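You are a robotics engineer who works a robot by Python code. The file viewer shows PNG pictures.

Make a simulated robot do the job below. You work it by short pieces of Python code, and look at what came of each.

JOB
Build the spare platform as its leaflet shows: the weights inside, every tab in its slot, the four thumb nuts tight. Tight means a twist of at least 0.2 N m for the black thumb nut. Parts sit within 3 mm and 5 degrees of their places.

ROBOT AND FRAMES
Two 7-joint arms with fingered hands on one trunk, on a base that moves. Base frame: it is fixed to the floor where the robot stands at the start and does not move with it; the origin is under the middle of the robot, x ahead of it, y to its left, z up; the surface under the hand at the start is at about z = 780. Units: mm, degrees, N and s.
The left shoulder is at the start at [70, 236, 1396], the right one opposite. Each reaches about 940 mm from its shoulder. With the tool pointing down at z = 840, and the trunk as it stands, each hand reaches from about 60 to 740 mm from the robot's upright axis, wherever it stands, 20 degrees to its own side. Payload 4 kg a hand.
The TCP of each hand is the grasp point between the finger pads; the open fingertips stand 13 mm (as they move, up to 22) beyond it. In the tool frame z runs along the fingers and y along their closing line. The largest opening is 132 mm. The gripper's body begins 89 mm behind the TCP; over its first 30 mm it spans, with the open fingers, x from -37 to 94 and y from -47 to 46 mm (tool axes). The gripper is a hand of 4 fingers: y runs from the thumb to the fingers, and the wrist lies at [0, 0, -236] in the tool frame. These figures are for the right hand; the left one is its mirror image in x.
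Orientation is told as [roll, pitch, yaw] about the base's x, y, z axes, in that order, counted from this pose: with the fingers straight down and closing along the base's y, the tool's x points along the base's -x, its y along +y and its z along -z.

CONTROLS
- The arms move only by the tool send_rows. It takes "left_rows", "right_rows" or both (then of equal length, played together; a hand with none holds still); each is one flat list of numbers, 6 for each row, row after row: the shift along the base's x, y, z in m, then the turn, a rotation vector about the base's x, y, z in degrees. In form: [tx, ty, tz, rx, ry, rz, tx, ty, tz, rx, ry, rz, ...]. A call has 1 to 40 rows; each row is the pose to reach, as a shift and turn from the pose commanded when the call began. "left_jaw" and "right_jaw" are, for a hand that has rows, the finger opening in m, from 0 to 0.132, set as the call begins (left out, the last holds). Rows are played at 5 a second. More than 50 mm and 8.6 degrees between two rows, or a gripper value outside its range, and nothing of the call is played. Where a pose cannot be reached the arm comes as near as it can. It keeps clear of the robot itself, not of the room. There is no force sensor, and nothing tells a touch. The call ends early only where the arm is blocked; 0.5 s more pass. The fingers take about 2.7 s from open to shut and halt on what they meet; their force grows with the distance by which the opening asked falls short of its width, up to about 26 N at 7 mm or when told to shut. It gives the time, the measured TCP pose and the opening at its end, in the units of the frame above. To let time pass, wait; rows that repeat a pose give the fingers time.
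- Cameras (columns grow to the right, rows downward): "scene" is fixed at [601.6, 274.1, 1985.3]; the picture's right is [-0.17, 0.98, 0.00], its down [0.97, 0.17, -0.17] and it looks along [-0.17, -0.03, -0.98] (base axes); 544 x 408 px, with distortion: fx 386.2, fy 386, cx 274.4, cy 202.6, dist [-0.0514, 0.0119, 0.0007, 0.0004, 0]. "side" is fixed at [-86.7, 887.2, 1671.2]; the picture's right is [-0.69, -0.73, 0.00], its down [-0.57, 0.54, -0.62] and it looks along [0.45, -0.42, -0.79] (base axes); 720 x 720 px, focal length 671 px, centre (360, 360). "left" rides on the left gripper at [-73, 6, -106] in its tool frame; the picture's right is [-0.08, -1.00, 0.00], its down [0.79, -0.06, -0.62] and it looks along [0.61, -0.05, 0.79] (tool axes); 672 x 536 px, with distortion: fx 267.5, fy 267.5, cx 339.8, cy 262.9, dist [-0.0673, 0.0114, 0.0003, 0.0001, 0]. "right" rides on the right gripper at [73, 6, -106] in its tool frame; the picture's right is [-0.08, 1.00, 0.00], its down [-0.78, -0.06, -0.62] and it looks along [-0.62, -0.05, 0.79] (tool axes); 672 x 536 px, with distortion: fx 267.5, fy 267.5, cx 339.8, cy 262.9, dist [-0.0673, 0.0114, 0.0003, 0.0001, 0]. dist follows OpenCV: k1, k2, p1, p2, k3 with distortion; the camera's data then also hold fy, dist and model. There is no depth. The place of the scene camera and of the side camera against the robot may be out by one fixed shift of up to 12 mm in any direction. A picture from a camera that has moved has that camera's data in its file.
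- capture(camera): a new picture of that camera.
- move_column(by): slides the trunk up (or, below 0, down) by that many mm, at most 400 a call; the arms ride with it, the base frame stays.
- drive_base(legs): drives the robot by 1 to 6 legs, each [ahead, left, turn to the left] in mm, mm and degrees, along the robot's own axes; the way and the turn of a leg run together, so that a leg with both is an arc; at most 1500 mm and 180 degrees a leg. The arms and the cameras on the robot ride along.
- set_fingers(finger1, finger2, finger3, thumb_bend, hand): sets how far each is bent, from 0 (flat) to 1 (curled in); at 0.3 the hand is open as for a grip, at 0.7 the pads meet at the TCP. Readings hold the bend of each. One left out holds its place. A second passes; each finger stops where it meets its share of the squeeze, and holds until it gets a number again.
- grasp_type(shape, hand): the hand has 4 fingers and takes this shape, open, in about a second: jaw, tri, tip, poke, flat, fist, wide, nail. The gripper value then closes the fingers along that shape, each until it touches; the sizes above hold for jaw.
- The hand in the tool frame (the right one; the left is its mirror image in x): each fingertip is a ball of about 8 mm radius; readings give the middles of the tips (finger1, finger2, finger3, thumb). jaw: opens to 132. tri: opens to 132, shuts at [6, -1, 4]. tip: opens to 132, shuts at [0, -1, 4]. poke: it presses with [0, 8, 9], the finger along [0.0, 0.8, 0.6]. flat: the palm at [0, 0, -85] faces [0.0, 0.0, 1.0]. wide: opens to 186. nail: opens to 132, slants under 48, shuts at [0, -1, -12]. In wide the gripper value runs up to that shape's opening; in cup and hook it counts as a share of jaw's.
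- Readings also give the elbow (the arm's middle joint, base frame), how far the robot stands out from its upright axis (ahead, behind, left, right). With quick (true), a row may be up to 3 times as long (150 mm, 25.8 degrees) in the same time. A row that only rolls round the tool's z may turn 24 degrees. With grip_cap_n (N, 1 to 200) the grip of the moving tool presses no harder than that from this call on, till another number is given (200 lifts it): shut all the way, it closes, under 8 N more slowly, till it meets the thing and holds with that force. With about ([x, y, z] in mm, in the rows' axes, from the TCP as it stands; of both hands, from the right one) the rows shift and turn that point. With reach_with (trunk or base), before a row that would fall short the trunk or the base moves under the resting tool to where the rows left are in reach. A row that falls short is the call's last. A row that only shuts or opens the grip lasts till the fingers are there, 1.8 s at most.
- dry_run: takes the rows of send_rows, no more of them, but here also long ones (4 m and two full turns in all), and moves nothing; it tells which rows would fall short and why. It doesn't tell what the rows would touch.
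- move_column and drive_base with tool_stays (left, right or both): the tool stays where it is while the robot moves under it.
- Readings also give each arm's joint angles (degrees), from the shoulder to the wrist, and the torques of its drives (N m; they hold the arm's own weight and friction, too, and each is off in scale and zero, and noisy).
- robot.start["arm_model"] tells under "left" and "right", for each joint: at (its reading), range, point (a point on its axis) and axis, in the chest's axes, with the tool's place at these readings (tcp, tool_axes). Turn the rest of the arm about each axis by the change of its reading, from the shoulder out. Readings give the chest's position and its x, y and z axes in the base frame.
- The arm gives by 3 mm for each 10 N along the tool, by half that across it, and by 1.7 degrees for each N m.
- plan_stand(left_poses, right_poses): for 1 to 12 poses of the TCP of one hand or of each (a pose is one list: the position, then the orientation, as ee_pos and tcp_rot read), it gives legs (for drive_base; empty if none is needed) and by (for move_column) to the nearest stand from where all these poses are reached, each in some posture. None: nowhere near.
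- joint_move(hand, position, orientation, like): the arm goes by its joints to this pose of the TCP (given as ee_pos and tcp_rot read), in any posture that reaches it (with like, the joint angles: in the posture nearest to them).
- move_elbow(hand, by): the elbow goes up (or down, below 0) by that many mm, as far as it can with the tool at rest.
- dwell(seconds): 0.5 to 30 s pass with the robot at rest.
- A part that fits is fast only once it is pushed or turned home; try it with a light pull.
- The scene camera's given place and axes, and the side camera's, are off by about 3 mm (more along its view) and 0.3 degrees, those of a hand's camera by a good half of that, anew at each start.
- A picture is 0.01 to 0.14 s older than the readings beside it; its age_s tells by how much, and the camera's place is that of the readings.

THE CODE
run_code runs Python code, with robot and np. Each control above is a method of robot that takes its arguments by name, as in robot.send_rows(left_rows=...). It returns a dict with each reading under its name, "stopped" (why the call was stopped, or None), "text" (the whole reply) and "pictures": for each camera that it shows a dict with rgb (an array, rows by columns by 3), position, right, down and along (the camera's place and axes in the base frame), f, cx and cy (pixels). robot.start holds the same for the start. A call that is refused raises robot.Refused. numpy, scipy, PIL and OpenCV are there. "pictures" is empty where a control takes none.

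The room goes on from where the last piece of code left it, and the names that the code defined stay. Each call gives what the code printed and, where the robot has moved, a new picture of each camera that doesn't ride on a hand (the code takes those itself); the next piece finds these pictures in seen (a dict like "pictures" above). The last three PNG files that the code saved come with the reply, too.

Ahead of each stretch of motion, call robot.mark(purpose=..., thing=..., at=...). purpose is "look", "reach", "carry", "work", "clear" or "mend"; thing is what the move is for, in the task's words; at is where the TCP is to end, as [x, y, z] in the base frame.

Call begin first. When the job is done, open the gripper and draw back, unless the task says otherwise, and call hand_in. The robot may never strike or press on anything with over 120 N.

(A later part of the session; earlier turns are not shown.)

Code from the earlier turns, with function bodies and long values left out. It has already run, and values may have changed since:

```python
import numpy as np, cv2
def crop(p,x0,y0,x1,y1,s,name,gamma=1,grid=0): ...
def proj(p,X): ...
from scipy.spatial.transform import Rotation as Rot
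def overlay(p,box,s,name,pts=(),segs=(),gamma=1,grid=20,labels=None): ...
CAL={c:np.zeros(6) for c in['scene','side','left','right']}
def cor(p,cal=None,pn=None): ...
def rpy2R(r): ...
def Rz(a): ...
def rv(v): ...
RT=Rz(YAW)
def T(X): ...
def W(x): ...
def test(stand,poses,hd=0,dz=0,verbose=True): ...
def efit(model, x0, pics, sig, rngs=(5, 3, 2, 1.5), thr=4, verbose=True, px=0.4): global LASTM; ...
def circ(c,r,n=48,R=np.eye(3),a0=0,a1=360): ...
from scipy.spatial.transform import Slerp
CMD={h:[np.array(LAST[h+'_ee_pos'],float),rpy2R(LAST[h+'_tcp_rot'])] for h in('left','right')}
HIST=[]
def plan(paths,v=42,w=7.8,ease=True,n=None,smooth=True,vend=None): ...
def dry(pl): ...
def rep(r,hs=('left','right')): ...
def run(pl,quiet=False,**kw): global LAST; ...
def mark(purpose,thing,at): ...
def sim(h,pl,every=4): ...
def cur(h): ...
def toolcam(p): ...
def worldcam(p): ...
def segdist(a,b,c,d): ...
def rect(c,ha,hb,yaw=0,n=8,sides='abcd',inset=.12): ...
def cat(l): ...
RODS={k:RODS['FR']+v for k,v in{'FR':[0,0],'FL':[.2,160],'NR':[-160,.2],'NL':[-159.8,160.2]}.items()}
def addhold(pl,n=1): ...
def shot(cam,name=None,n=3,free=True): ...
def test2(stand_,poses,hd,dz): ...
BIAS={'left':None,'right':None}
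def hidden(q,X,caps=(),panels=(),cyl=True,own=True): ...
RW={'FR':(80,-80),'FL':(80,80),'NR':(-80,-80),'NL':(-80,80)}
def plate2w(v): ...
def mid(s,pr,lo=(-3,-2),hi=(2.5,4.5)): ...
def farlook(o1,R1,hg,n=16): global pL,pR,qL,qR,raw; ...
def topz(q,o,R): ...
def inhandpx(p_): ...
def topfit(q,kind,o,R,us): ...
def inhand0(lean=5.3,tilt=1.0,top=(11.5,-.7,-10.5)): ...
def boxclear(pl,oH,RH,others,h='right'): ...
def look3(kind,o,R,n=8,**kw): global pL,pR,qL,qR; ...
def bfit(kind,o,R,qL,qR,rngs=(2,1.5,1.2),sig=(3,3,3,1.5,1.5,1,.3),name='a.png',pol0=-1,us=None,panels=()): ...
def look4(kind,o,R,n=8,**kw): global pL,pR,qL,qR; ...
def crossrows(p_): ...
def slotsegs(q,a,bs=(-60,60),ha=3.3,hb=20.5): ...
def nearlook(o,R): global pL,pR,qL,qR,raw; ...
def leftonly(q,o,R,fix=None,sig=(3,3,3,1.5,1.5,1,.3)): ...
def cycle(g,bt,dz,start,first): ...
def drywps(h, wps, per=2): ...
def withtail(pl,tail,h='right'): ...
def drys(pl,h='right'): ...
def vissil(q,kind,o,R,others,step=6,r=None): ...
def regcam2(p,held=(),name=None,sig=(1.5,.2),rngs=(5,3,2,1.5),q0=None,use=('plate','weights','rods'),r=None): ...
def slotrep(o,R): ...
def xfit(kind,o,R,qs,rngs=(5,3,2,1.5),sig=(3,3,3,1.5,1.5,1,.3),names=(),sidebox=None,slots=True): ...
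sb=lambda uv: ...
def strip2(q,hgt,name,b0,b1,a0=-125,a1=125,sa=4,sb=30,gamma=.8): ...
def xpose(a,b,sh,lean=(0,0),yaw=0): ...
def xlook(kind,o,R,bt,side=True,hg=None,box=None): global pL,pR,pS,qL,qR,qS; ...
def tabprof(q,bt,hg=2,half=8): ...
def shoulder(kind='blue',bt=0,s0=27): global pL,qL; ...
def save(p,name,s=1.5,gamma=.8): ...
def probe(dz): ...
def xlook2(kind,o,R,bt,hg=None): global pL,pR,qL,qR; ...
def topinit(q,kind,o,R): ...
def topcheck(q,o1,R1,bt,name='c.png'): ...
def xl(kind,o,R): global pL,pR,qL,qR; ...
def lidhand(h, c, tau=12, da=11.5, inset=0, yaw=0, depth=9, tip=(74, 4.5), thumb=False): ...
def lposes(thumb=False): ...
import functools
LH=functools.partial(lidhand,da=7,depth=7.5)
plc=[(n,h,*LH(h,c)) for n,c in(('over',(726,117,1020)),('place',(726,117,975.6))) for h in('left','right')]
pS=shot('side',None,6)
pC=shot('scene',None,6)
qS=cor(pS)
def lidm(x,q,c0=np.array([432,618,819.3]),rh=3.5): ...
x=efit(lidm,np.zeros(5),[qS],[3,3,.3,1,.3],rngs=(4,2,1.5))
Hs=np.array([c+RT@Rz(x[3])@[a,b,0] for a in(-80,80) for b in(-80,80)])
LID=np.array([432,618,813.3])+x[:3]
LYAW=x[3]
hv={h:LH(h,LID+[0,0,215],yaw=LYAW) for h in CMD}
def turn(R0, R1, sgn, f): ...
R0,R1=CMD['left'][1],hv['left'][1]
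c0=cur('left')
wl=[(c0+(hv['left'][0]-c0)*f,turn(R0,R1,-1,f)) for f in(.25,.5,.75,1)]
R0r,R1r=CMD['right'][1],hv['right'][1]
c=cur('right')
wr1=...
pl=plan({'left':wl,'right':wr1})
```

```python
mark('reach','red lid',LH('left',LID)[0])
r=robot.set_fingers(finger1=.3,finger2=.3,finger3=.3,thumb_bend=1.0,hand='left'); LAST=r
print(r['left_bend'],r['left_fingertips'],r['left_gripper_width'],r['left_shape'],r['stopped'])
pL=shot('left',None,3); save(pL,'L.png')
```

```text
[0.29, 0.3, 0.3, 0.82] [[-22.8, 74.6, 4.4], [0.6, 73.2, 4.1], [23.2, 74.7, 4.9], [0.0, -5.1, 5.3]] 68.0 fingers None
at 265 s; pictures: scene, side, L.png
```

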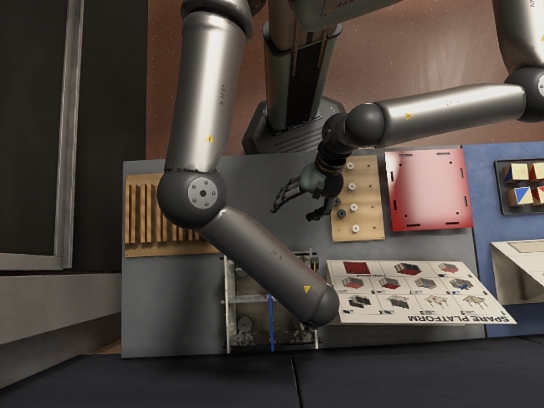

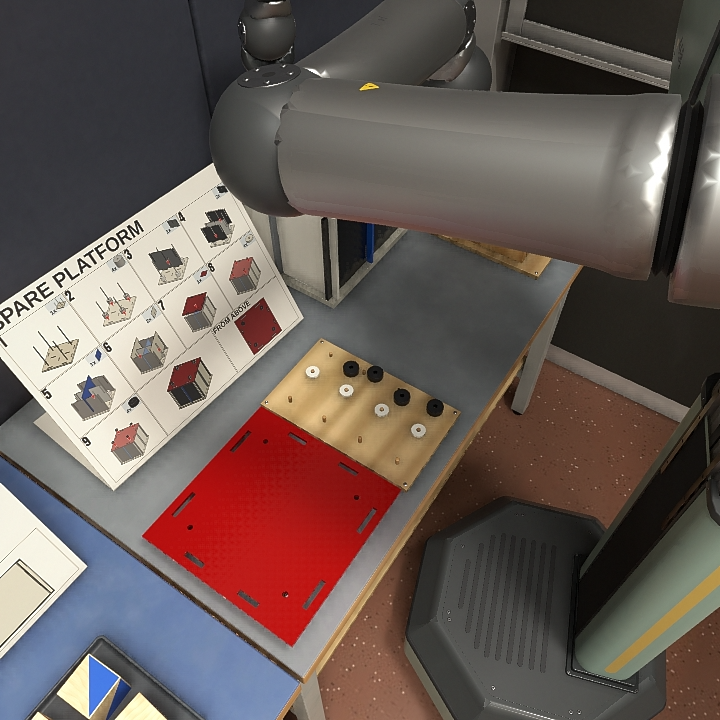

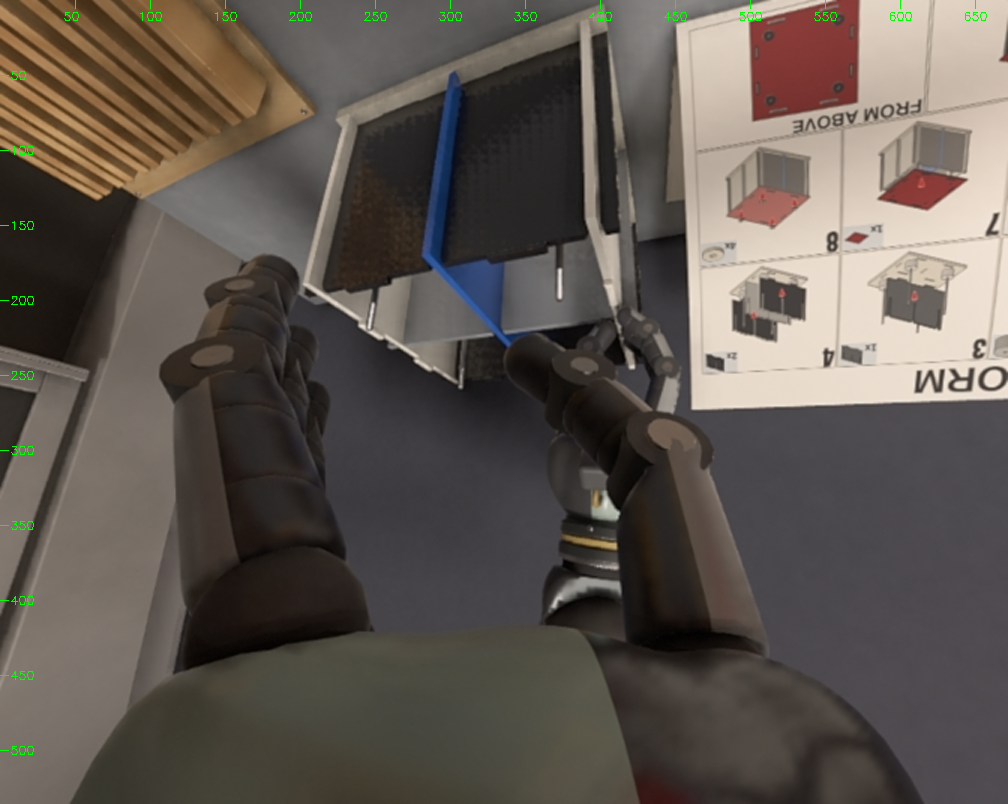

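```python
r=robot.capture(camera='left'); print(r.keys()); print(r.get('left_bend'),r.get('left_fingertips'),r.get('time'))
print(r['text'][:1500])
seen_=set()
for r_,c_ in HIST:
    for h in('left','right'):
        k=(h,r_[h+'_shape'],tuple(np.round(np.array(r_[h+'_bend'])*20)/20))
        if k not in seen_: seen_.add(k); print(k,r_[h+'_bend'],r_[h+'_fingertips'][1],r_[h+'_fingertips'][3])
```

```text
dict_keys(['stopped', 'text', 'taken', 'pictures'])
None None None
taken
('left', 'tip', (np.float64(0.0), np.float64(0.5), np.float64(0.0), np.float64(0.5))) [0.01, 0.52, 0.01, 0.51] [0.4, 38.1, 4.7] [0.4, -40.5, 4.0]
('right', 'jaw', (np.float64(0.3), np.float64(0.3), np.float64(0.3), np.float64(0.3))) [0.3, 0.3, 0.3, 0.3] [-0.5, 74.0, 4.8] [-0.2, -74.6, 3.9]
('right', 'jaw', (np.float64(0.65), np.float64(0.65), np.float64(0.65), np.float64(0.6))) [0.65, 0.65, 0.65, 0.62] [0.1, 16.6, 5.7] [0.1, -21.0, 3.0]
('left', 'tip', (np.float64(0.05), np.float64(0.6), np.float64(0.05), np.float64(0.6))) [0.05, 0.6, 0.05, 0.59] [0.7, 23.6, 5.7] [-0.3, -28.3, 3.6]
('right', 'jaw', (np.float64(0.65), np.float64(0.65), np.float64(0.65), np.float64(0.65))) [0.64, 0.64, 0.64, 0.64] [-0.2, 18.9, 5.2] [0.0, -21.2, 4.0]
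('left', 'tip', (np.float64(0.25), np.float64(0.6), np.float64(0.25), np.float64(0.6))) [0.25, 0.6, 0.25, 0.59] [0.7, 23.6, 5.7] [0.0, -26.8, 2.3]
('left', 'tip', (np.float64(0.0), np.float64(0.55), np.float64(0.0), np.float64(0.55))) [0.01, 0.55, 0.01, 0.55] [-0.1, 31.5, 5.1] [0.8, -33.6, 2.7]
('left', 'tip', (np.float64(0.05), np.float64(0.5), np.float64(0.05), np.float64(0.5))) [0.03, 0.52, 0.03, 0.51] [0.2, 38.5, 3.8] [-0.2, -38.8, 3.1]
('left', 'tip', (np.float64(0.2), np.float64(0.6), np.float64(0.2), np.float64(0.6))) [0.19, 0.61, 0.19, 0.58] [-0.6, 23.3, 3.8] [-0.1, -27.1, 3.2]
('left', 'tip', (np.float64(0.05), np.float64(0.5), np.float64(0.0), np.float64(0.5))) [0.03, 0.52, 0.01, 0.52] [-0.5, 38.2, 5.0] [0.0, -40.3, 2.9]
('left', 'tip', (np.float64(0.0), np.float64(0.5), np.float64(0.05), np.float64(0.5))) [0.02, 0.52, 0.03, 0.51] [0.1, 37.6, 5.2] [0.4, -40.7, 4.3]
('left', 'tip', (np.float64(0.0), np.float64(0.3), np.float64(0.0), np.float64(0.25))) [0.01, 0.3, 0.01, 0.25] [0.6, 73.2, 4.1] [-0.3, -76.0, 4.3]
('right', 'jaw', (np.float64(0.7), np.float64(0.7), np.float64(0.7), np.float64(0.7))) [0.7, 0.7, 0.7, 0.69] [-0.1, 7.6, 5.0] [0.0, -10.7, 2.8]
('right', 'jaw', (np.float64(0.7), np.float64(0.7), np.float64(0.7), np.float64(0.65))) [0.68, 0.68, 0.69, 0.67] [0.2, 9.3, 6.2] [-0.1, -12.7, 3.1]
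at 265 s; pictures: none, as the robot has not moved
```

```python
pL2=shot('left',None,3); crop(pL,300,180,520,440,3,'a.png',.6,20); 
tq=toolcam(pL2); overlay(pL2,(300,180,520,440),3,'b.png',pts=proj(tq,np.array([[0,-5.1,5.3],[0,0,0],[0,-20,-14],[0,-46,-43]])),gamma=.6)
```

```text
at 265 s; pictures: a.png, b.png
```

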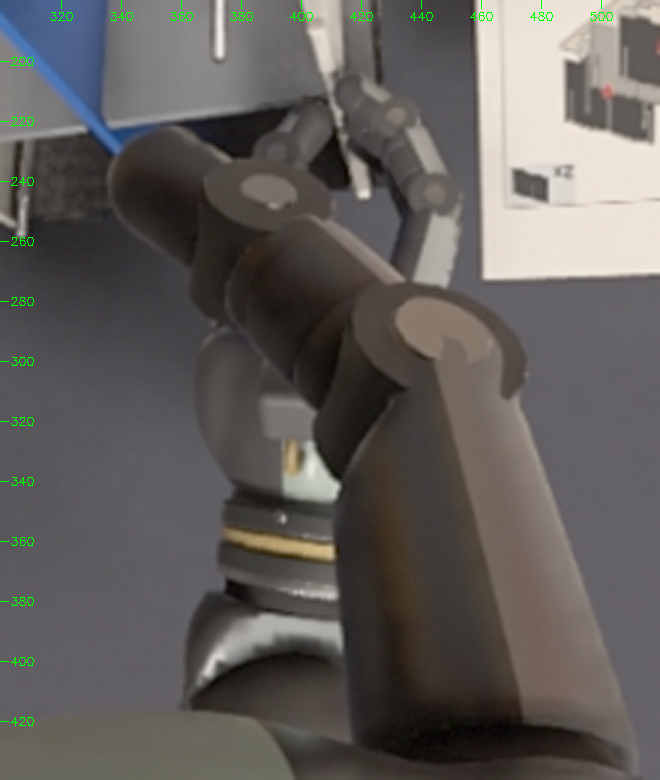

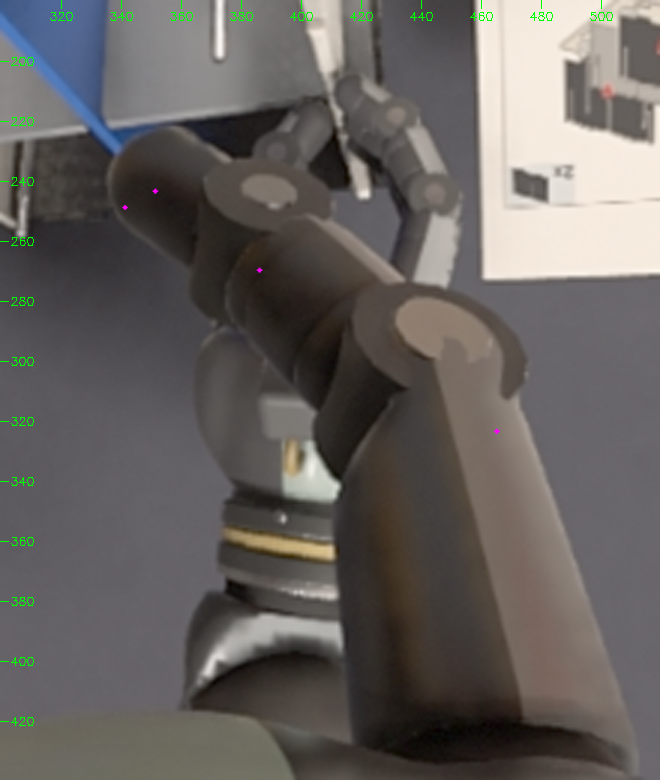

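```python
for r_,c_ in HIST:
    b_=r_['left_bend']
    if .1<b_[0]<.28: print(b_,r_['left_fingertips'][0],r_['left_fingertips'][2])
LH=functools.partial(lidhand,da=7,depth=7.5,tau=22,tip=(81,1.3))
hv={h:LH(h,LID+[0,0,212],yaw=LYAW,inset=-10) for h in CMD}
def capsat(h,X,R,tips):
    r={h+'_ee_pos':X,h+'_tcp_rot':None,h+'_fingertips':tips}; sx=-1 if h=='left' else 1; caps=[]
    for i,t in enumerate(np.array(tips)):
        if i<3:
            ys=[7,17,38,74,103]; dj=[t[0],np.interp(t[1],ys,[24,33.5,51,76,90]),np.interp(t[1],ys,[-12,-15,-11,-15,-26.5])]; mj=[t[0],np.interp(t[1],ys,[41,45.6,55.5,65,68]),np.interp(t[1],ys,[-41,-43.5,-43,-46,-51])]; bs=[t[0],32,-85]
        else:
            ys=[10,21,40,76]; dj=[0,-np.interp(-t[1],ys,[21,30,47,75]),np.interp(-t[1],ys,[-14,-16,-12,-15])]; mj=[0,-np.interp(-t[1],ys,[46,51,62,72]),-43]; bs=[0,-36,-88]
        caps+=[(t,dj,9),(dj,mj,12),(mj,bs,14)]
    caps+=[([0,0,-110],[0,0,-240],52),([sx*73,6,-106],[sx*90,6,-128],24)]
    return [(X+R@np.array(a,float),X+R@np.array(b,float),r_) for a,b,r_ in caps]
def capgap(A,B): return min(segdist(a,b,c,d)-r1-r2 for a,b,r1 in A for c,d,r2 in B)
LEAF=[(W([632,290,780]),W([782,281,1042]),2),(W([782,281,1042]),W([809,700,1042]),2)]
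def pad(pls,n,delay={}):
    out={}
    for h,(X,R) in pls.items():
        d=delay.get(h,0); k=n-d-len(X); out[h]=(np.vstack([np.tile(CMD[h][0],(d,1)),X,np.tile(X[-1],(k,1))]),np.concatenate([np.tile(CMD[h][1],(d,1,1)),R,np.tile(R[-1],(k,1,1))]))
    return out
R0,R1=CMD['left'][1],hv['left'][1]; c0=cur('left')
wl=[(c0+(hv['left'][0]-c0)*f+[-25*np.sin(np.pi*f),0,0],turn(R0,R1,-1,g_)) for f,g_ in((.33,.25),(.64,.5),(.87,.75),(1,1))]
R0r,R1r=CMD['right'][1],hv['right'][1]; c=cur('right')
wr=[(c+[-1,-1,30],R0r),((695,218,1062),turn(R0r,R1r,1,.05)),((625,255,1070),turn(R0r,R1r,1,.36)),((535,370,1062),turn(R0r,R1r,1,.70)),(hv['right'][0],R1r)]
pa={**plan({'left':wl}),**plan({'right':wr})}; print({h:len(pa[h][0]) for h in pa})
pl=pad(pa,max(len(pa[h][0]) for h in pa)+1); print(dry(pl)[:300])
tp={h:LAST[h+'_fingertips'] for h in CMD}
CP=[{h:capsat(h,pl[h][0][i],pl[h][1][i],tp[h]) for h in pl} for i in range(len(pl['left'][0]))]
print([round(capgap(c_['left'],c_['right'])) for c_ in CP]); print([round(capgap(LEAF,c_['right'])) for c_ in CP])
print(hv)
```

```text
[0.25, 0.6, 0.25, 0.59] [-23.3, 79.3, 2.5] [22.5, 79.3, 3.0]
[0.26, 0.6, 0.26, 0.59] [-23.3, 79.3, 2.5] [22.5, 79.3, 3.0]
[0.26, 0.6, 0.26, 0.59] [-23.3, 79.3, 2.5] [22.5, 79.3, 3.0]
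[0.26, 0.6, 0.26, 0.59] [-23.3, 79.3, 2.5] [22.5, 79.3, 3.0]
[0.26, 0.6, 0.26, 0.59] [-23.3, 79.3, 2.5] [22.5, 79.3, 3.0]
[0.26, 0.6, 0.26, 0.59] [-23.3, 79.3, 2.5] [22.5, 79.3, 3.0]
[0.26, 0.6, 0.26, 0.59] [-23.3, 79.3, 2.5] [22.5, 79.3, 3.0]
[0.26, 0.6, 0.26, 0.59] [-23.3, 79.3, 2.5] [22.5, 79.3, 3.0]
[0.25, 0.61, 0.25, 0.59] [-22.8, 79.7, 3.2] [22.9, 78.9, 2.0]
[0.25, 0.61, 0.25, 0.59] [-22.8, 79.7, 3.2] [22.9, 78.9, 2.0]
[0.25, 0.61, 0.25, 0.59] [-22.8, 79.7, 3.2] [22.9, 78.9, 2.0]
[0.26, 0.61, 0.26, 0.59] [-22.7, 78.6, 4.0] [22.9, 78.4, 3.9]
[0.26, 0.6, 0.26, 0.59] [-23.8, 78.3, 3.3] [23.3, 77.7, 3.3]
[0.19, 0.61, 0.19, 0.58] [-23.1, 83.6, 2.3] [23.4, 84.2, 2.7]
[0.19, 0.61, 0.19, 0.58] [-23.1, 83.6, 2.3] [23.4, 84.2, 2.7]
[0.19, 0.61, 0.19, 0.58] [-23.1, 83.6, 2.3] [23.4, 84.2, 2.7]
[0.19, 0.61, 0.19, 0.58] [-23.1, 83.6, 2.3] [23.4, 84.2, 2.7]
[0.19, 0.61, 0.19, 0.58] [-23.1, 83.6, 2.3] [23.4, 84.2, 2.7]
[0.19, 0.61, 0.19, 0.58] [-23.1, 83.6, 2.3] [23.4, 84.2, 2.7]
[0.19, 0.61, 0.19, 0.58] [-23.1, 83.6, 2.3] [23.4, 84.2, 2.7]
[0.19, 0.61, 0.19, 0.58] [-23.1, 83.6, 2.3] [23.4, 84.2, 2.7]
[0.19, 0.61, 0.19, 0.58] [-23.1, 83.6, 2.3] [23.4, 84.2, 2.7]
[0.19, 0.6, 0.19, 0.58] [-23.1, 83.6, 2.3] [23.4, 84.2, 2.7]
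[0.25, 0.6, 0.26, 0.59] [-23.0, 79.8, 4.6] [22.8, 78.5, 2.4]
[0.25, 0.6, 0.26, 0.59] [-23.0, 79.8, 4.6] [22.8, 78.5, 2.4]
[0.25, 0.6, 0.26, 0.59] [-23.0, 79.8, 4.6] [22.8, 78.5, 2.4]
[0.25, 0.6, 0.26, 0.59] [-23.0, 79.8, 4.6] [22.8, 78.5, 2.4]
[0.25, 0.6, 0.26, 0.59] [-23.0, 79.8, 4.6] [22.8, 78.5, 2.4]
[0.25, 0.6, 0.26, 0.59] [-23.0, 79.8, 4.6] [22.8, 78.5, 2.4]
{'left': 22, 'right': 27}
every row is in reach
left fingertips at the last pose, as now bent (base frame): [[283.0, 837.0, 1016.0], [261.0, 831.0, 1016.0], [238.0, 826.0, 1016.0], [277.0, 759.0, 1046.0]]
right fingertips at the last pose, as now bent (base frame): [[329.0, 635.0, 1042.0], [306.0, 629.0, 1041.0], [284.0, 624
[79, 101, 109, 130, 144, 158, 176, 187, 197, 208, 217, 226, 234, 241, 242, 239, 235, 231, 226, 220, 201, 175, 144, 113, 82, 61, 52, 52]
[25, 40, 71, 81, 90, 98, 105, 113, 121, 130, 133, 139, 146, 156, 168, 181, 195, 205, 217, 230, 241, 244, 248, 253, 259, 264, 267, 267]
{'left': (array([ 439.85,  683.21, 1049.33]), array([[-0.98, -0.2 ,  0.08],
       [-0.22,  0.9 , -0.37],
       [ 0.  , -0.37, -0.93]])), 'right': (array([ 439.74,  550.44, 1049.33]), array([[ 0.98,  0.2 , -0.08],
       [ 0.22, -0.9 ,  0.37],
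       [-0.  , -0.37, -0.93]]))}
at 265 s; pictures: scene, side
```

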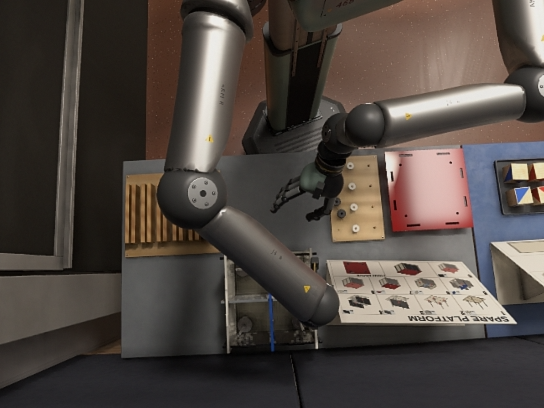

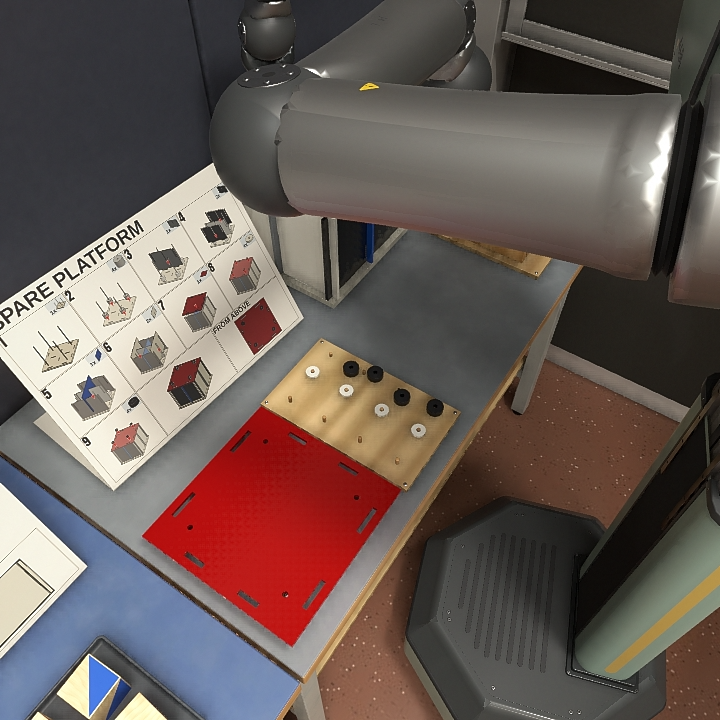

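```python
p2=pl
for h in CMD:
    pass
sq={h:LH(h,LID+[0,0,205],yaw=LYAW,inset=10) for h in CMD}
p2={h:(np.vstack([pl[h][0],W(sq[h][0])]),np.concatenate([pl[h][1],sq[h][1][None]])) for h in pl}
s=dry(p2).split('\n')[0]; print(s[:300])
if s.startswith('every'):
    r=run(pl)
    print(r['left_bend'],r['left_fingertips'])
    pL=shot('left',None,4); pR=shot('right',None,4); save(pL,'L.png'); save(pR,'R.png')
```

```text
every row is in reach
left t 272.0 at [ 439.21  684.71 1047.7 ] err [-0.63  1.49 -1.63] [-0.    0.2   0.15] w 57.1
    q [101.0, 49.8, -128.3, 97.4, -48.8, 22.7, -150.2] tau [17.26, -1.51, 7.75, -0.59, 0.37, 0.27, -0.1] elb [ 190.  847. 1488.]
right t 272.0 at [ 438.51  554.32 1048.9 ] err [-1.23  3.88 -0.43] [0.   0.1  0.05] w 5.5
    q [99.1, 2.1, -123.1, 102.1, -36.4, -7.6, -63.9] tau [19.01, 3.87, 7.09, 0.85, 0.79, -0.05, -0.01] elb [ 516.  214. 1497.]
[0.29, 0.3, 0.3, 1.0] [[-23.2, 73.6, 4.6], [0.6, 73.2, 4.1], [23.2, 74.7, 4.9], [-0.6, 24.8, -41.6]]
at 272 s; pictures: scene, side, L.png, R.png
```

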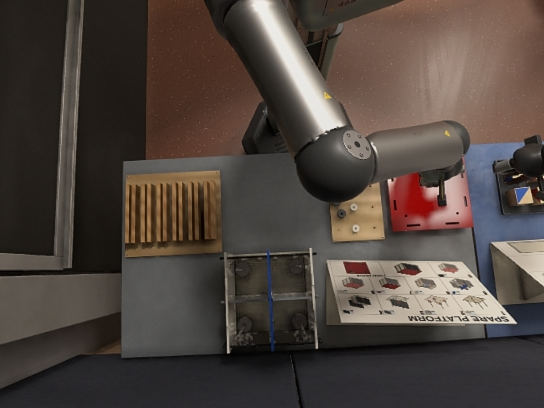

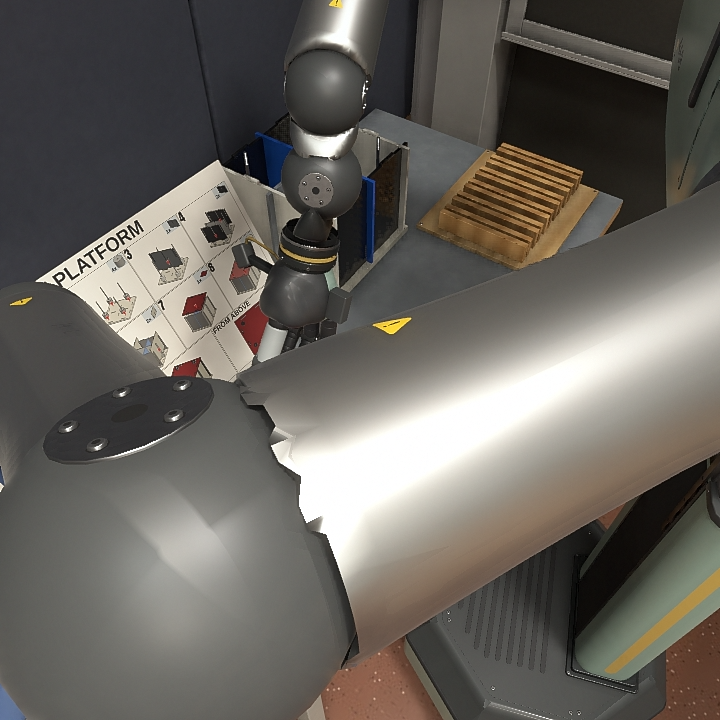

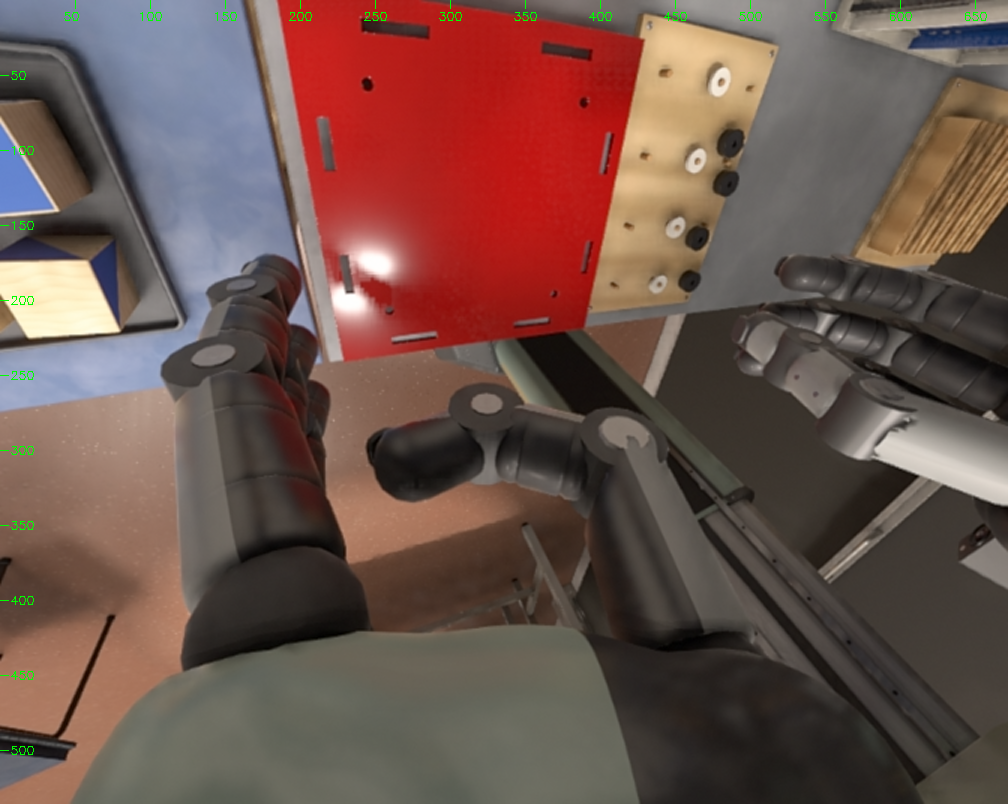

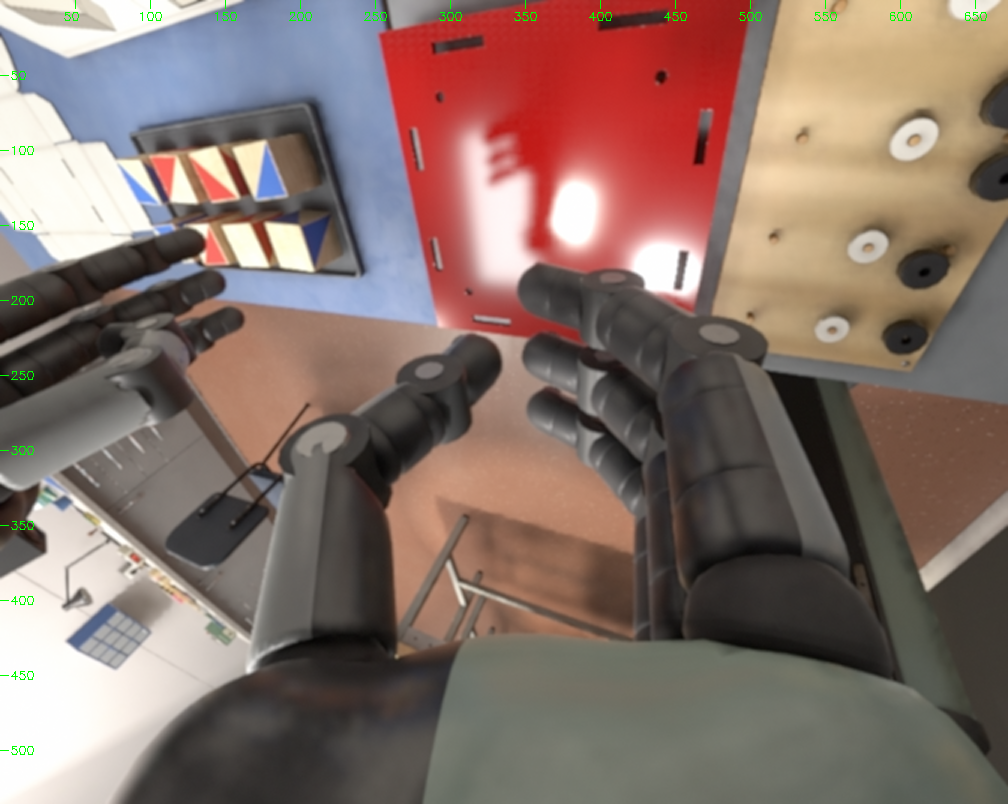

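```python
pL=shot('left',None,6); pR=shot('right',None,6)
def lidedges(q,c,R,bias=0.,slots=True,holes=True,rh=3.5,n=16):
    # c: middle of the top face; silhouette of the outer edges, top rims of slots and holes
    parts=[]; t=np.linspace(-118,118,n); o=np.ones(n); cl=(q['position']-c)@R
    for nn in((1,0),(0,1),(-1,0),(0,-1)):
        nn=np.r_[nn,0.]; d=np.cross([0,0,1],nn); vis=cl@nn>125
        parts.append((c+((125+bias)*nn[None]+t[:,None]*d-[0,0,6 if vis else 0])@R.T,np.tile(R@d,(n,1))))
    if slots:
        for (a,b,ha,hb) in[(sa*110,sb_*60,3.3,20.5) for sa in(-1,1) for sb_ in(-1,1)]+[(sa*45,sb_*110,15.5,3.3) for sa in(-1,1) for sb_ in(-1,1)]:
            for nn in((1,0),(0,1),(-1,0),(0,-1)):
                nn=np.r_[nn,0.]; d=np.cross([0,0,1],nn); h_=abs(nn@[ha,hb,0]); l_=abs(d@[ha,hb,0]); ts=np.linspace(-l_+3,l_-3,5) if l_>5 else np.zeros(1)
                if (cl-[a,b,0])@nn>h_:  # rim on the camera's side is a true silhouette
                    parts.append((c+(np.array([a,b,0])+(h_-bias)*nn[None]+ts[:,None]*d)@R.T,np.tile(R@d,(len(ts),1))))
    return cat(parts)
def lidfit(p,c0,R0,sig=(3,3,1,.3,.3,1,.2),name=None,q=None,caps=None,rngs=(5,3,2,1.5)):
    q=worldcam(p) if q is None else q
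    X,_=lidedges(q,c0,R0); caps=[c_ for h in('left','right') for c_ in capsat(h,np.array(LAST[h+'_ee_pos']),rpy2R(LAST[h+'_tcp_rot']),LAST[h+'_fingertips'])[:-1 if h!=p['cam'] else -2]] if caps is None else caps
    ok=~hidden(q,X,[(a,b,r_+3) for a,b,r_ in caps],(),False)
    def m(x,q_):
        X,Tn=lidedges(q,c0,R0,x[6]); dR=R0@rv(x[3:6])@R0.T; return (c0+R0@x[:3]+(X-c0)@dR.T)[ok],(Tn@dR.T)[ok]
    x=efit(m,np.zeros(7),[q],sig,rngs=rngs,thr=3)
    if name:
        uv=proj(q,m(x,q)[0]); overlay(p,(0,0,672,430),2,name,pts=uv,gamma=.7)
    c=c0+R0@x[:3]; R=R0@rv(x[3:6]); print(p['cam'],'lid top',np.round(T(c),2),'turn',np.round(Rot.from_matrix(RT.T@R).as_rotvec(degrees=True),2)); return c,R
c0=W(LID+[0,0,6]); R0=RT@Rz(LYAW)
fl=lidfit(pL,c0,R0,name='L.png'); fr=lidfit(pR,c0,R0,name='R.png')
r=robot.set_fingers(finger1=.3,finger2=.3,finger3=.3,thumb_bend=1.0,hand='right'); LAST=r
print(r['right_bend'],r['right_fingertips'])
```

```text
fit [-0.98  0.37 -0.55  0.24 -0.05  0.07 -0.26] +- [0.11 0.09 0.33 0.14 0.14 0.05 0.08] n [105] med px 0.14
left lid top [431.81 617.21 818.74] turn [ 0.24 -0.05  0.02]
fit [-0.62  2.17 -0.37  0.18  0.03  0.25 -0.2 ] +- [0.16 0.18 0.66 0.26 0.15 0.06 0.18] n [79] med px 0.17
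right lid top [432.17 619.   818.91] turn [0.18 0.03 0.21]
[0.37, 0.38, 0.37, 1.0] [[22.9, 62.8, 7.9], [-0.5, 60.6, 7.6], [-23.3, 61.4, 7.7], [0.8, 26.5, -36.0]]
at 273 s; pictures: scene, side, L.png, R.png
```

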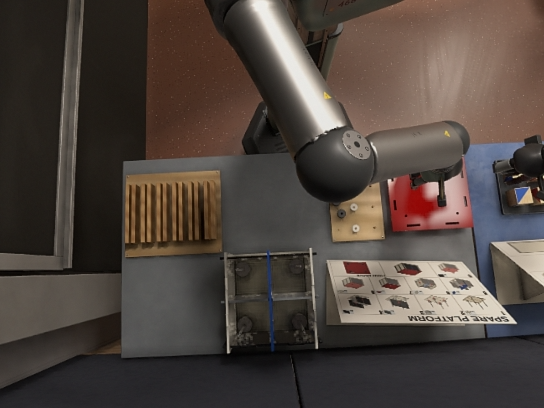

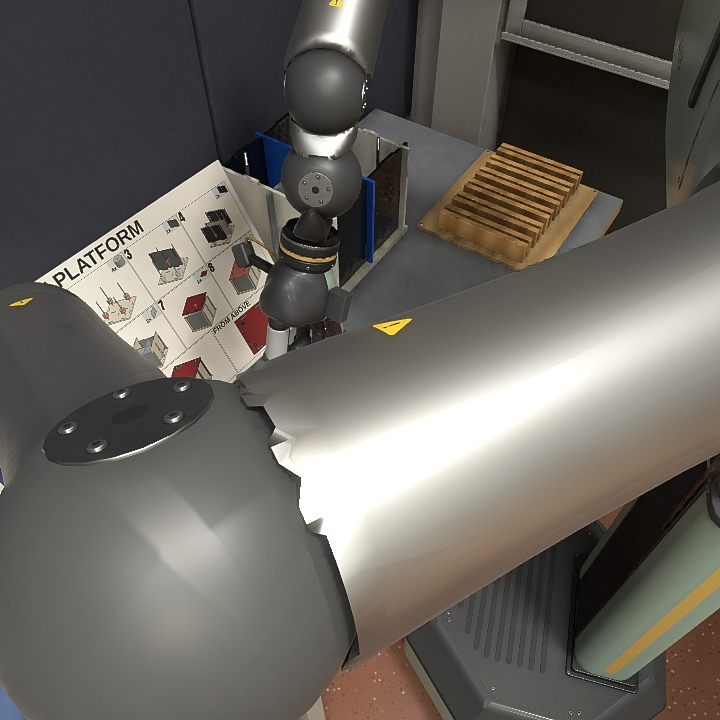

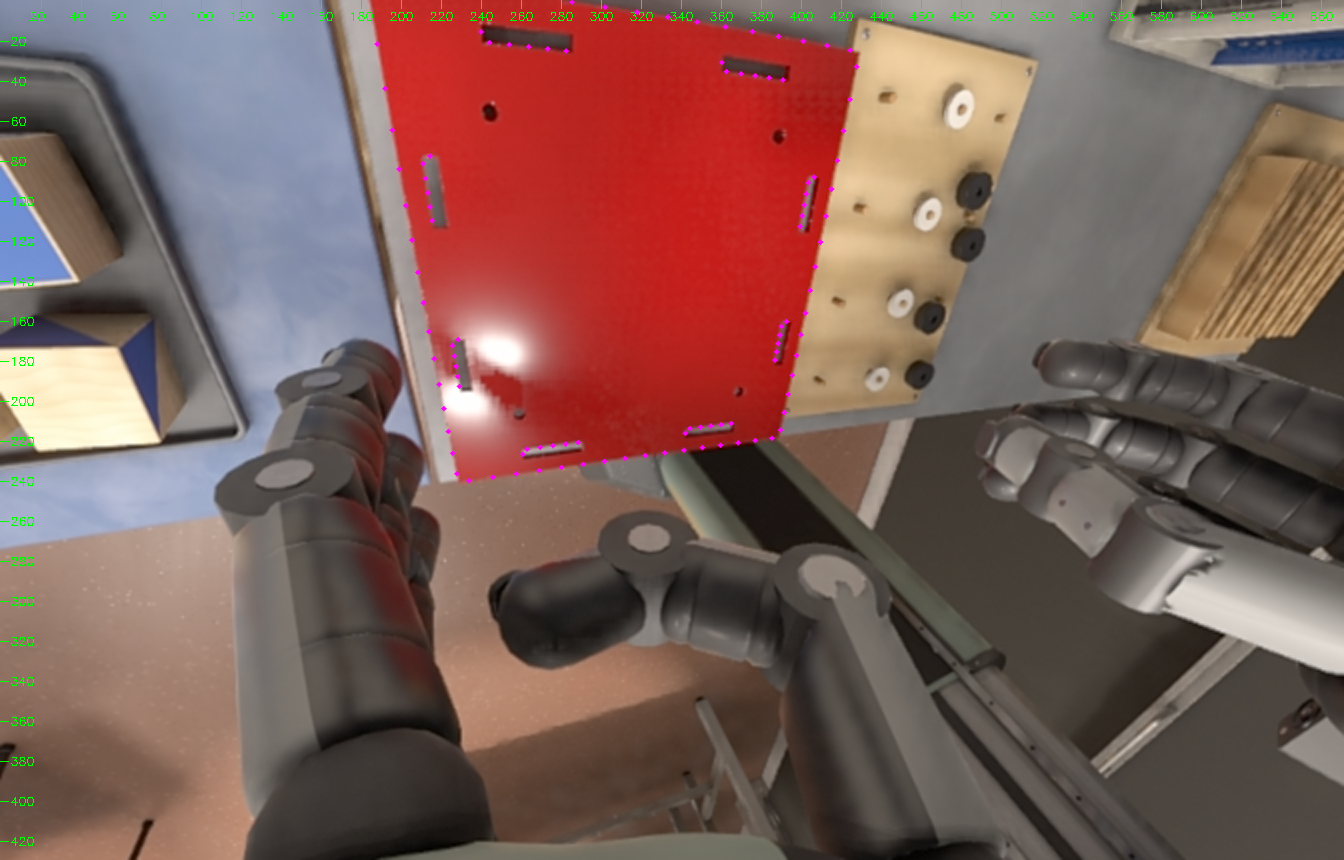

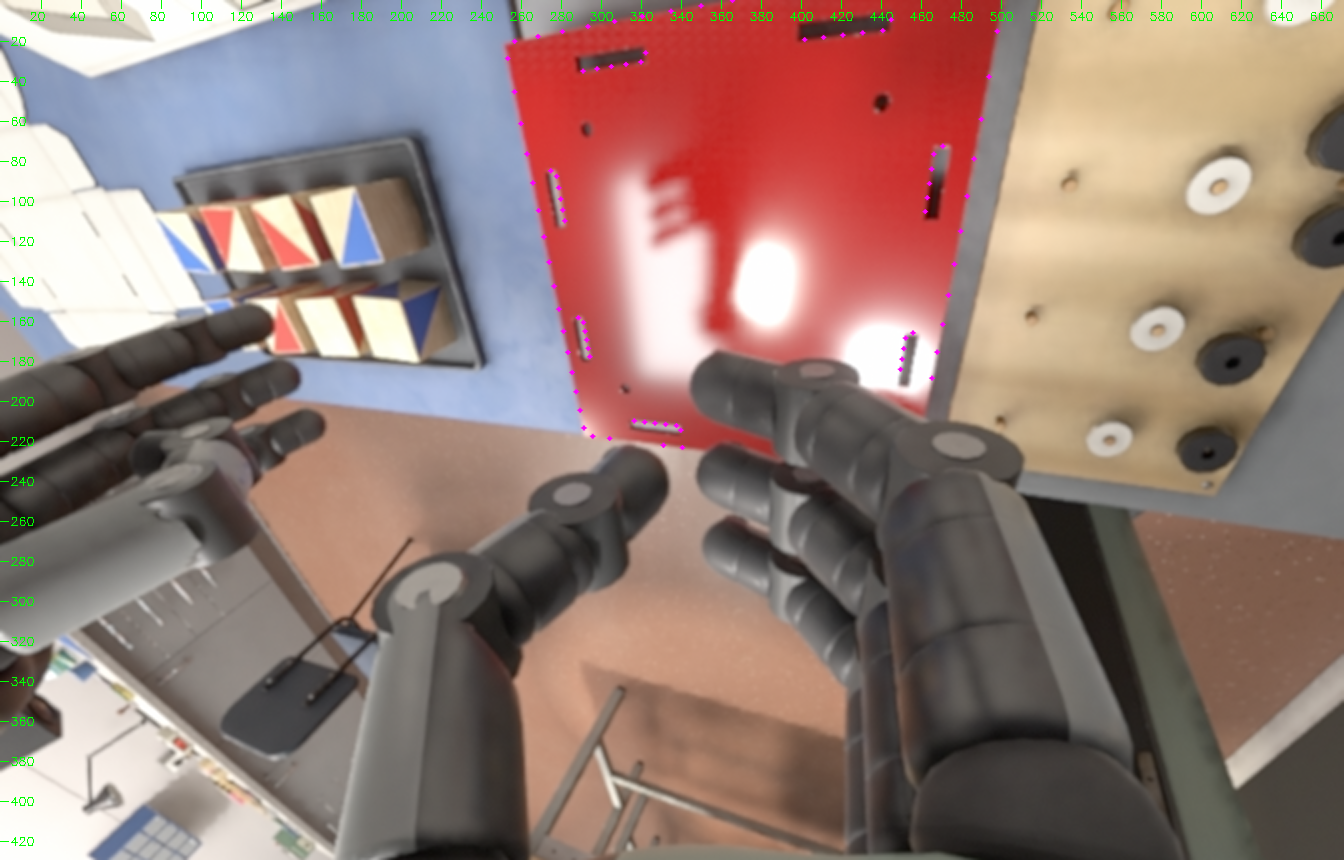

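```python
def column(by,**kw):
    global LAST
    r=robot.move_column(by=by,**kw); LAST=r
    for h in CMD:
        if kw.get('tool_stays') not in(h,'both'): CMD[h][0]=CMD[h][0]+[0,0,by]
    HIST.append((r,{h:[CMD[h][0].copy(),CMD[h][1].copy()] for h in CMD})); rep(r); print('chest',r['chest position']); return r
r=column(-180)
print(r['left_fingertips'],r['right_fingertips'])
pL=shot('left',None,6); pR=shot('right',None,6)
c0=W([432,618,818.8])
fl=lidfit(pL,c0,R0,name='L.png'); fr=lidfit(pR,c0,R0,name='R.png')
```

```text
left t 276.2 at [439.91 685.06 870.1 ] err [0.06 1.85 0.77] [-0.    0.2   0.25] w 57.1
    q [101.5, 49.8, -128.7, 97.6, -48.7, 22.9, -150.0] tau [17.14, -2.11, 7.65, -0.96, 0.46, 0.26, -0.09] elb [ 189.  846. 1309.]
right t 276.2 at [437.39 553.04 871.  ] err [-2.34  2.59  1.67] [0.   0.1  0.05] w 56.8
    q [99.6, 2.2, -123.3, 102.4, -36.2, -7.4, -63.6] tau [18.36, 2.66, 7.14, 0.67, 0.83, -0.1, -0.04] elb [ 517.  208. 1319.]
chest [-13.7, 296.0, 1279.4]
[[-23.2, 73.6, 4.6], [0.6, 73.2, 4.1], [23.2, 74.7, 4.9], [-0.6, 24.8, -41.6]] [[23.4, 73.9, 5.5], [0.0, 74.3, 4.4], [-22.8, 74.4, 4.5], [0.1, 25.0, -42.1]]
fit [-0.33 -0.66  0.95  0.13 -0.1   0.06 -0.23] +- [0.1  0.06 0.15 0.08 0.07 0.05 0.05] n [59] med px 0.09
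left lid top [431.67 617.34 819.75] turn [ 0.13 -0.1   0.02]
fit [-0.92  0.55  1.89  0.07  0.07  0.18 -0.1 ] +- [0.1  0.16 0.24 0.11 0.08 0.06 0.12] n [46] med px 0.21
right lid top [431.08 618.55 820.69] turn [0.07 0.07 0.13]
at 276 s; pictures: scene, side, L.png, R.png
```

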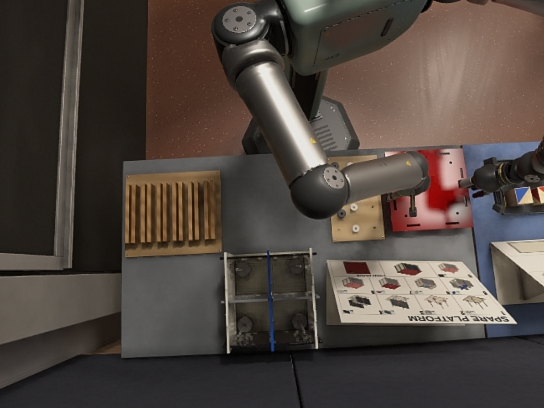

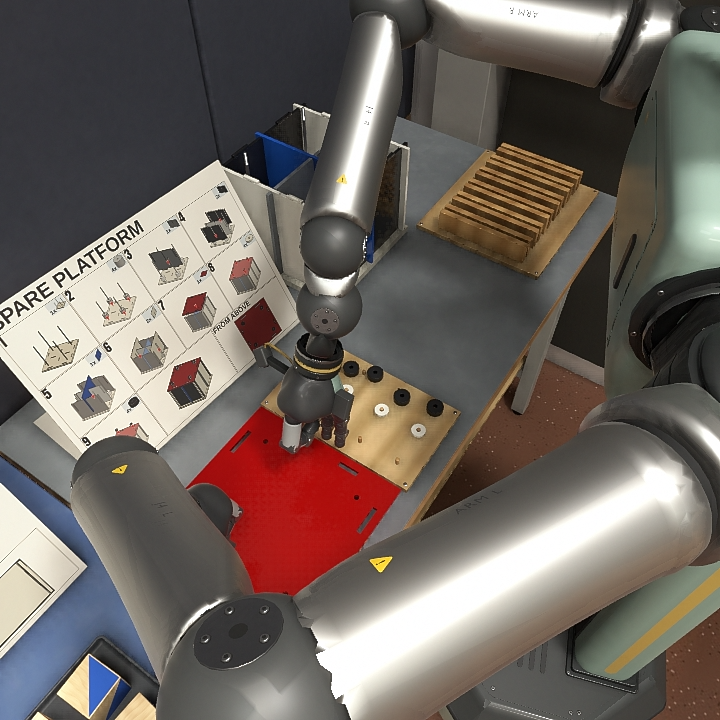

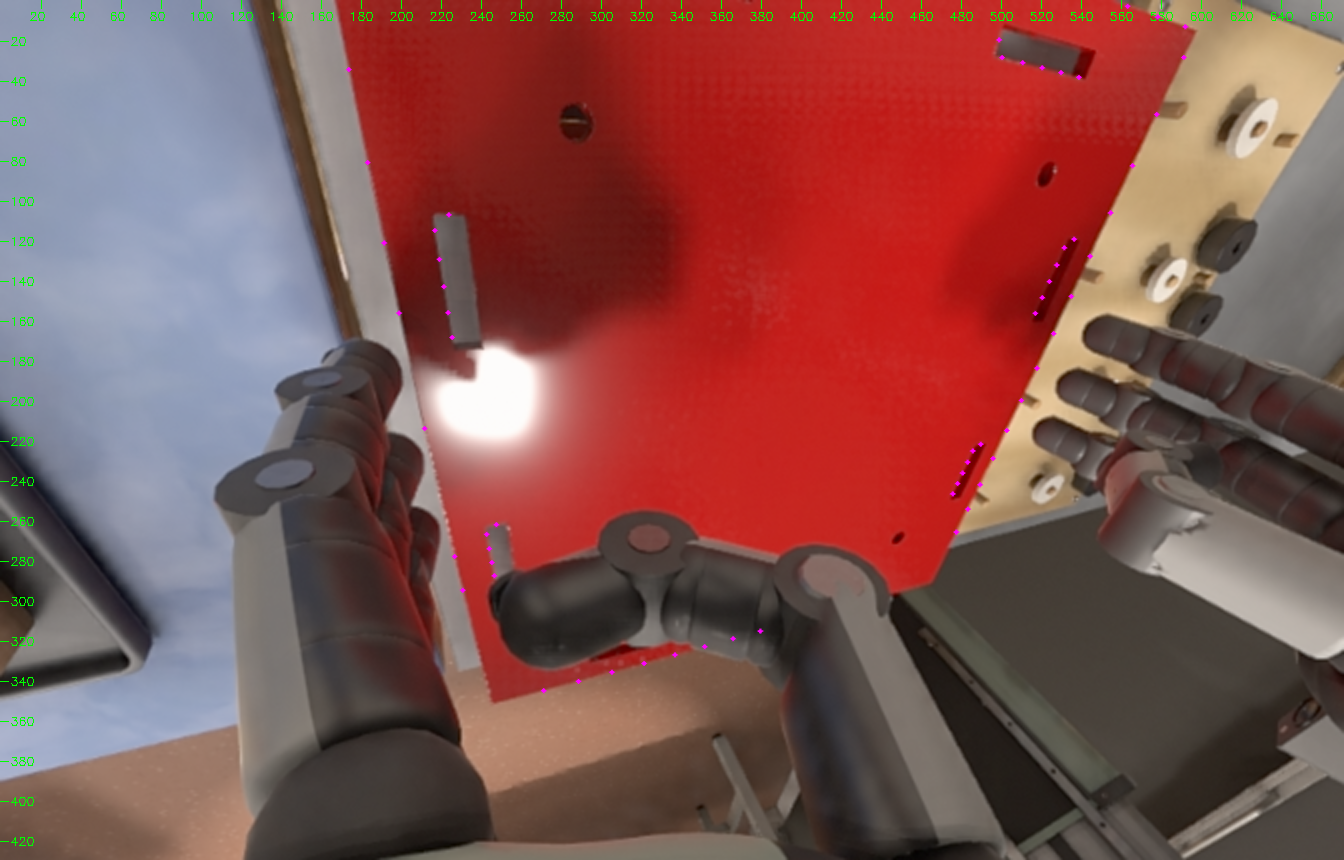

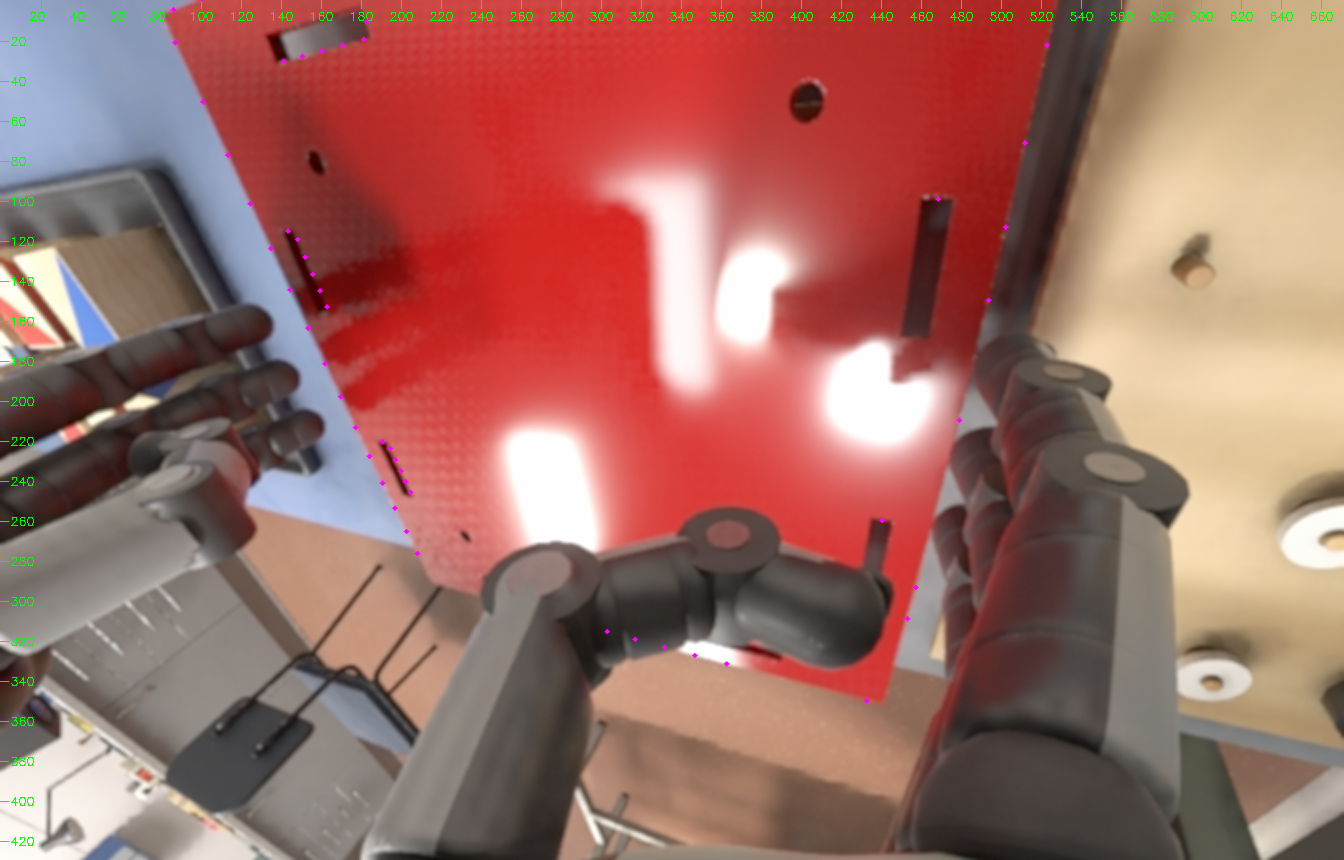

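```python
LH=functools.partial(lidhand,da=7,depth=7.5,tau=13,tip=(74,4.5))
OFF={'left':T(fl[0])-[0,0,6]-T(pL['tcp']-CMD['left'][0]),'right':T(fr[0])-[0,0,6]-T(pR['tcp']-CMD['right'][0])}; print(OFF)
pl=addhold(plan({h:[LH(h,OFF[h]+[0,0,16],inset=-5),LH(h,OFF[h],inset=-3.5)] for h in CMD},v=12,w=3),1)
sq={h:LH(h,OFF[h],inset=9) for h in CMD}
s=dry({h:(np.vstack([pl[h][0],W(sq[h][0])]),np.concatenate([pl[h][1],sq[h][1][None]])) for h in pl}).split('\n')[0]; print(len(pl['left'][0]),s[:300])
if s.startswith('every'):
    r=run(pl)
    pL=shot('left',None,6); pR=shot('right',None,6); c0=W([431.5,618,820])
    fl=lidfit(pL,c0,R0,name='L.png'); fr=lidfit(pR,c0,R0,name='R.png')
    def tipsrel(h,f,p):
        return np.round((p['tcp']+np.array(LAST[h+'_fingertips'])@p['Rt'].T-f[0])@f[1],1)
    print(tipsrel('left',fl,pL)); print(tipsrel('right',fr,pR))
```

```text
{'left': array([432.3 , 615.39, 812.81]), 'right': array([432.16, 614.57, 813.28])}
8 every row is in reach
left t 277.8 at [439.25 678.55 826.9 ] err [-0.05 -0.25  0.56] [-0.   0.   0.1] w 57.1
    q [95.0, 45.8, -125.6, 98.2, -50.8, 9.8, -147.3] tau [17.39, -0.78, 7.56, 0.21, 0.32, 0.05, -0.03] elb [ 211.  836. 1289.]
right t 277.8 at [439.59 554.59 827.1 ] err [0.43 3.43 0.29] [-0.1  0.3 -0.1] w 56.8
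    q [95.9, -6.3, -125.7, 91.2, -41.9, -0.6, -63.2] tau [18.68, 2.21, 7.07, 0.53, 0.52, -0.11, -0.04] elb [ 493.  262. 1302.]
fit [ 0.41  0.03  1.05  0.05 -0.34 -0.06 -0.26] +- [0.1  0.12 0.27 0.11 0.12 0.14 0.29] n [31] med px 0.12
left lid top [431.91 618.03 821.05] turn [ 0.05 -0.34 -0.11]
fit [-0.4   0.95  0.29 -0.06 -0.11  0.17 -0.19] +- [0.09 0.13 0.19 0.14 0.14 0.07 0.11] n [42] med px 0.17
right lid top [431.1  618.95 820.29] turn [-0.06 -0.11  0.12]
[[ 29.8 132.1 -15.3]
 [  6.1 131.7 -14.6]
 [-16.6 132.9 -15.6]
 [  7.8  94.8  40.8]]
[[  31.8 -134.4  -15.5]
 [   8.4 -134.9  -14.4]
 [ -14.4 -134.9  -14.3]
 [   9.   -97.2   42. ]]
at 278 s; pictures: scene, side, L.png, R.png
```

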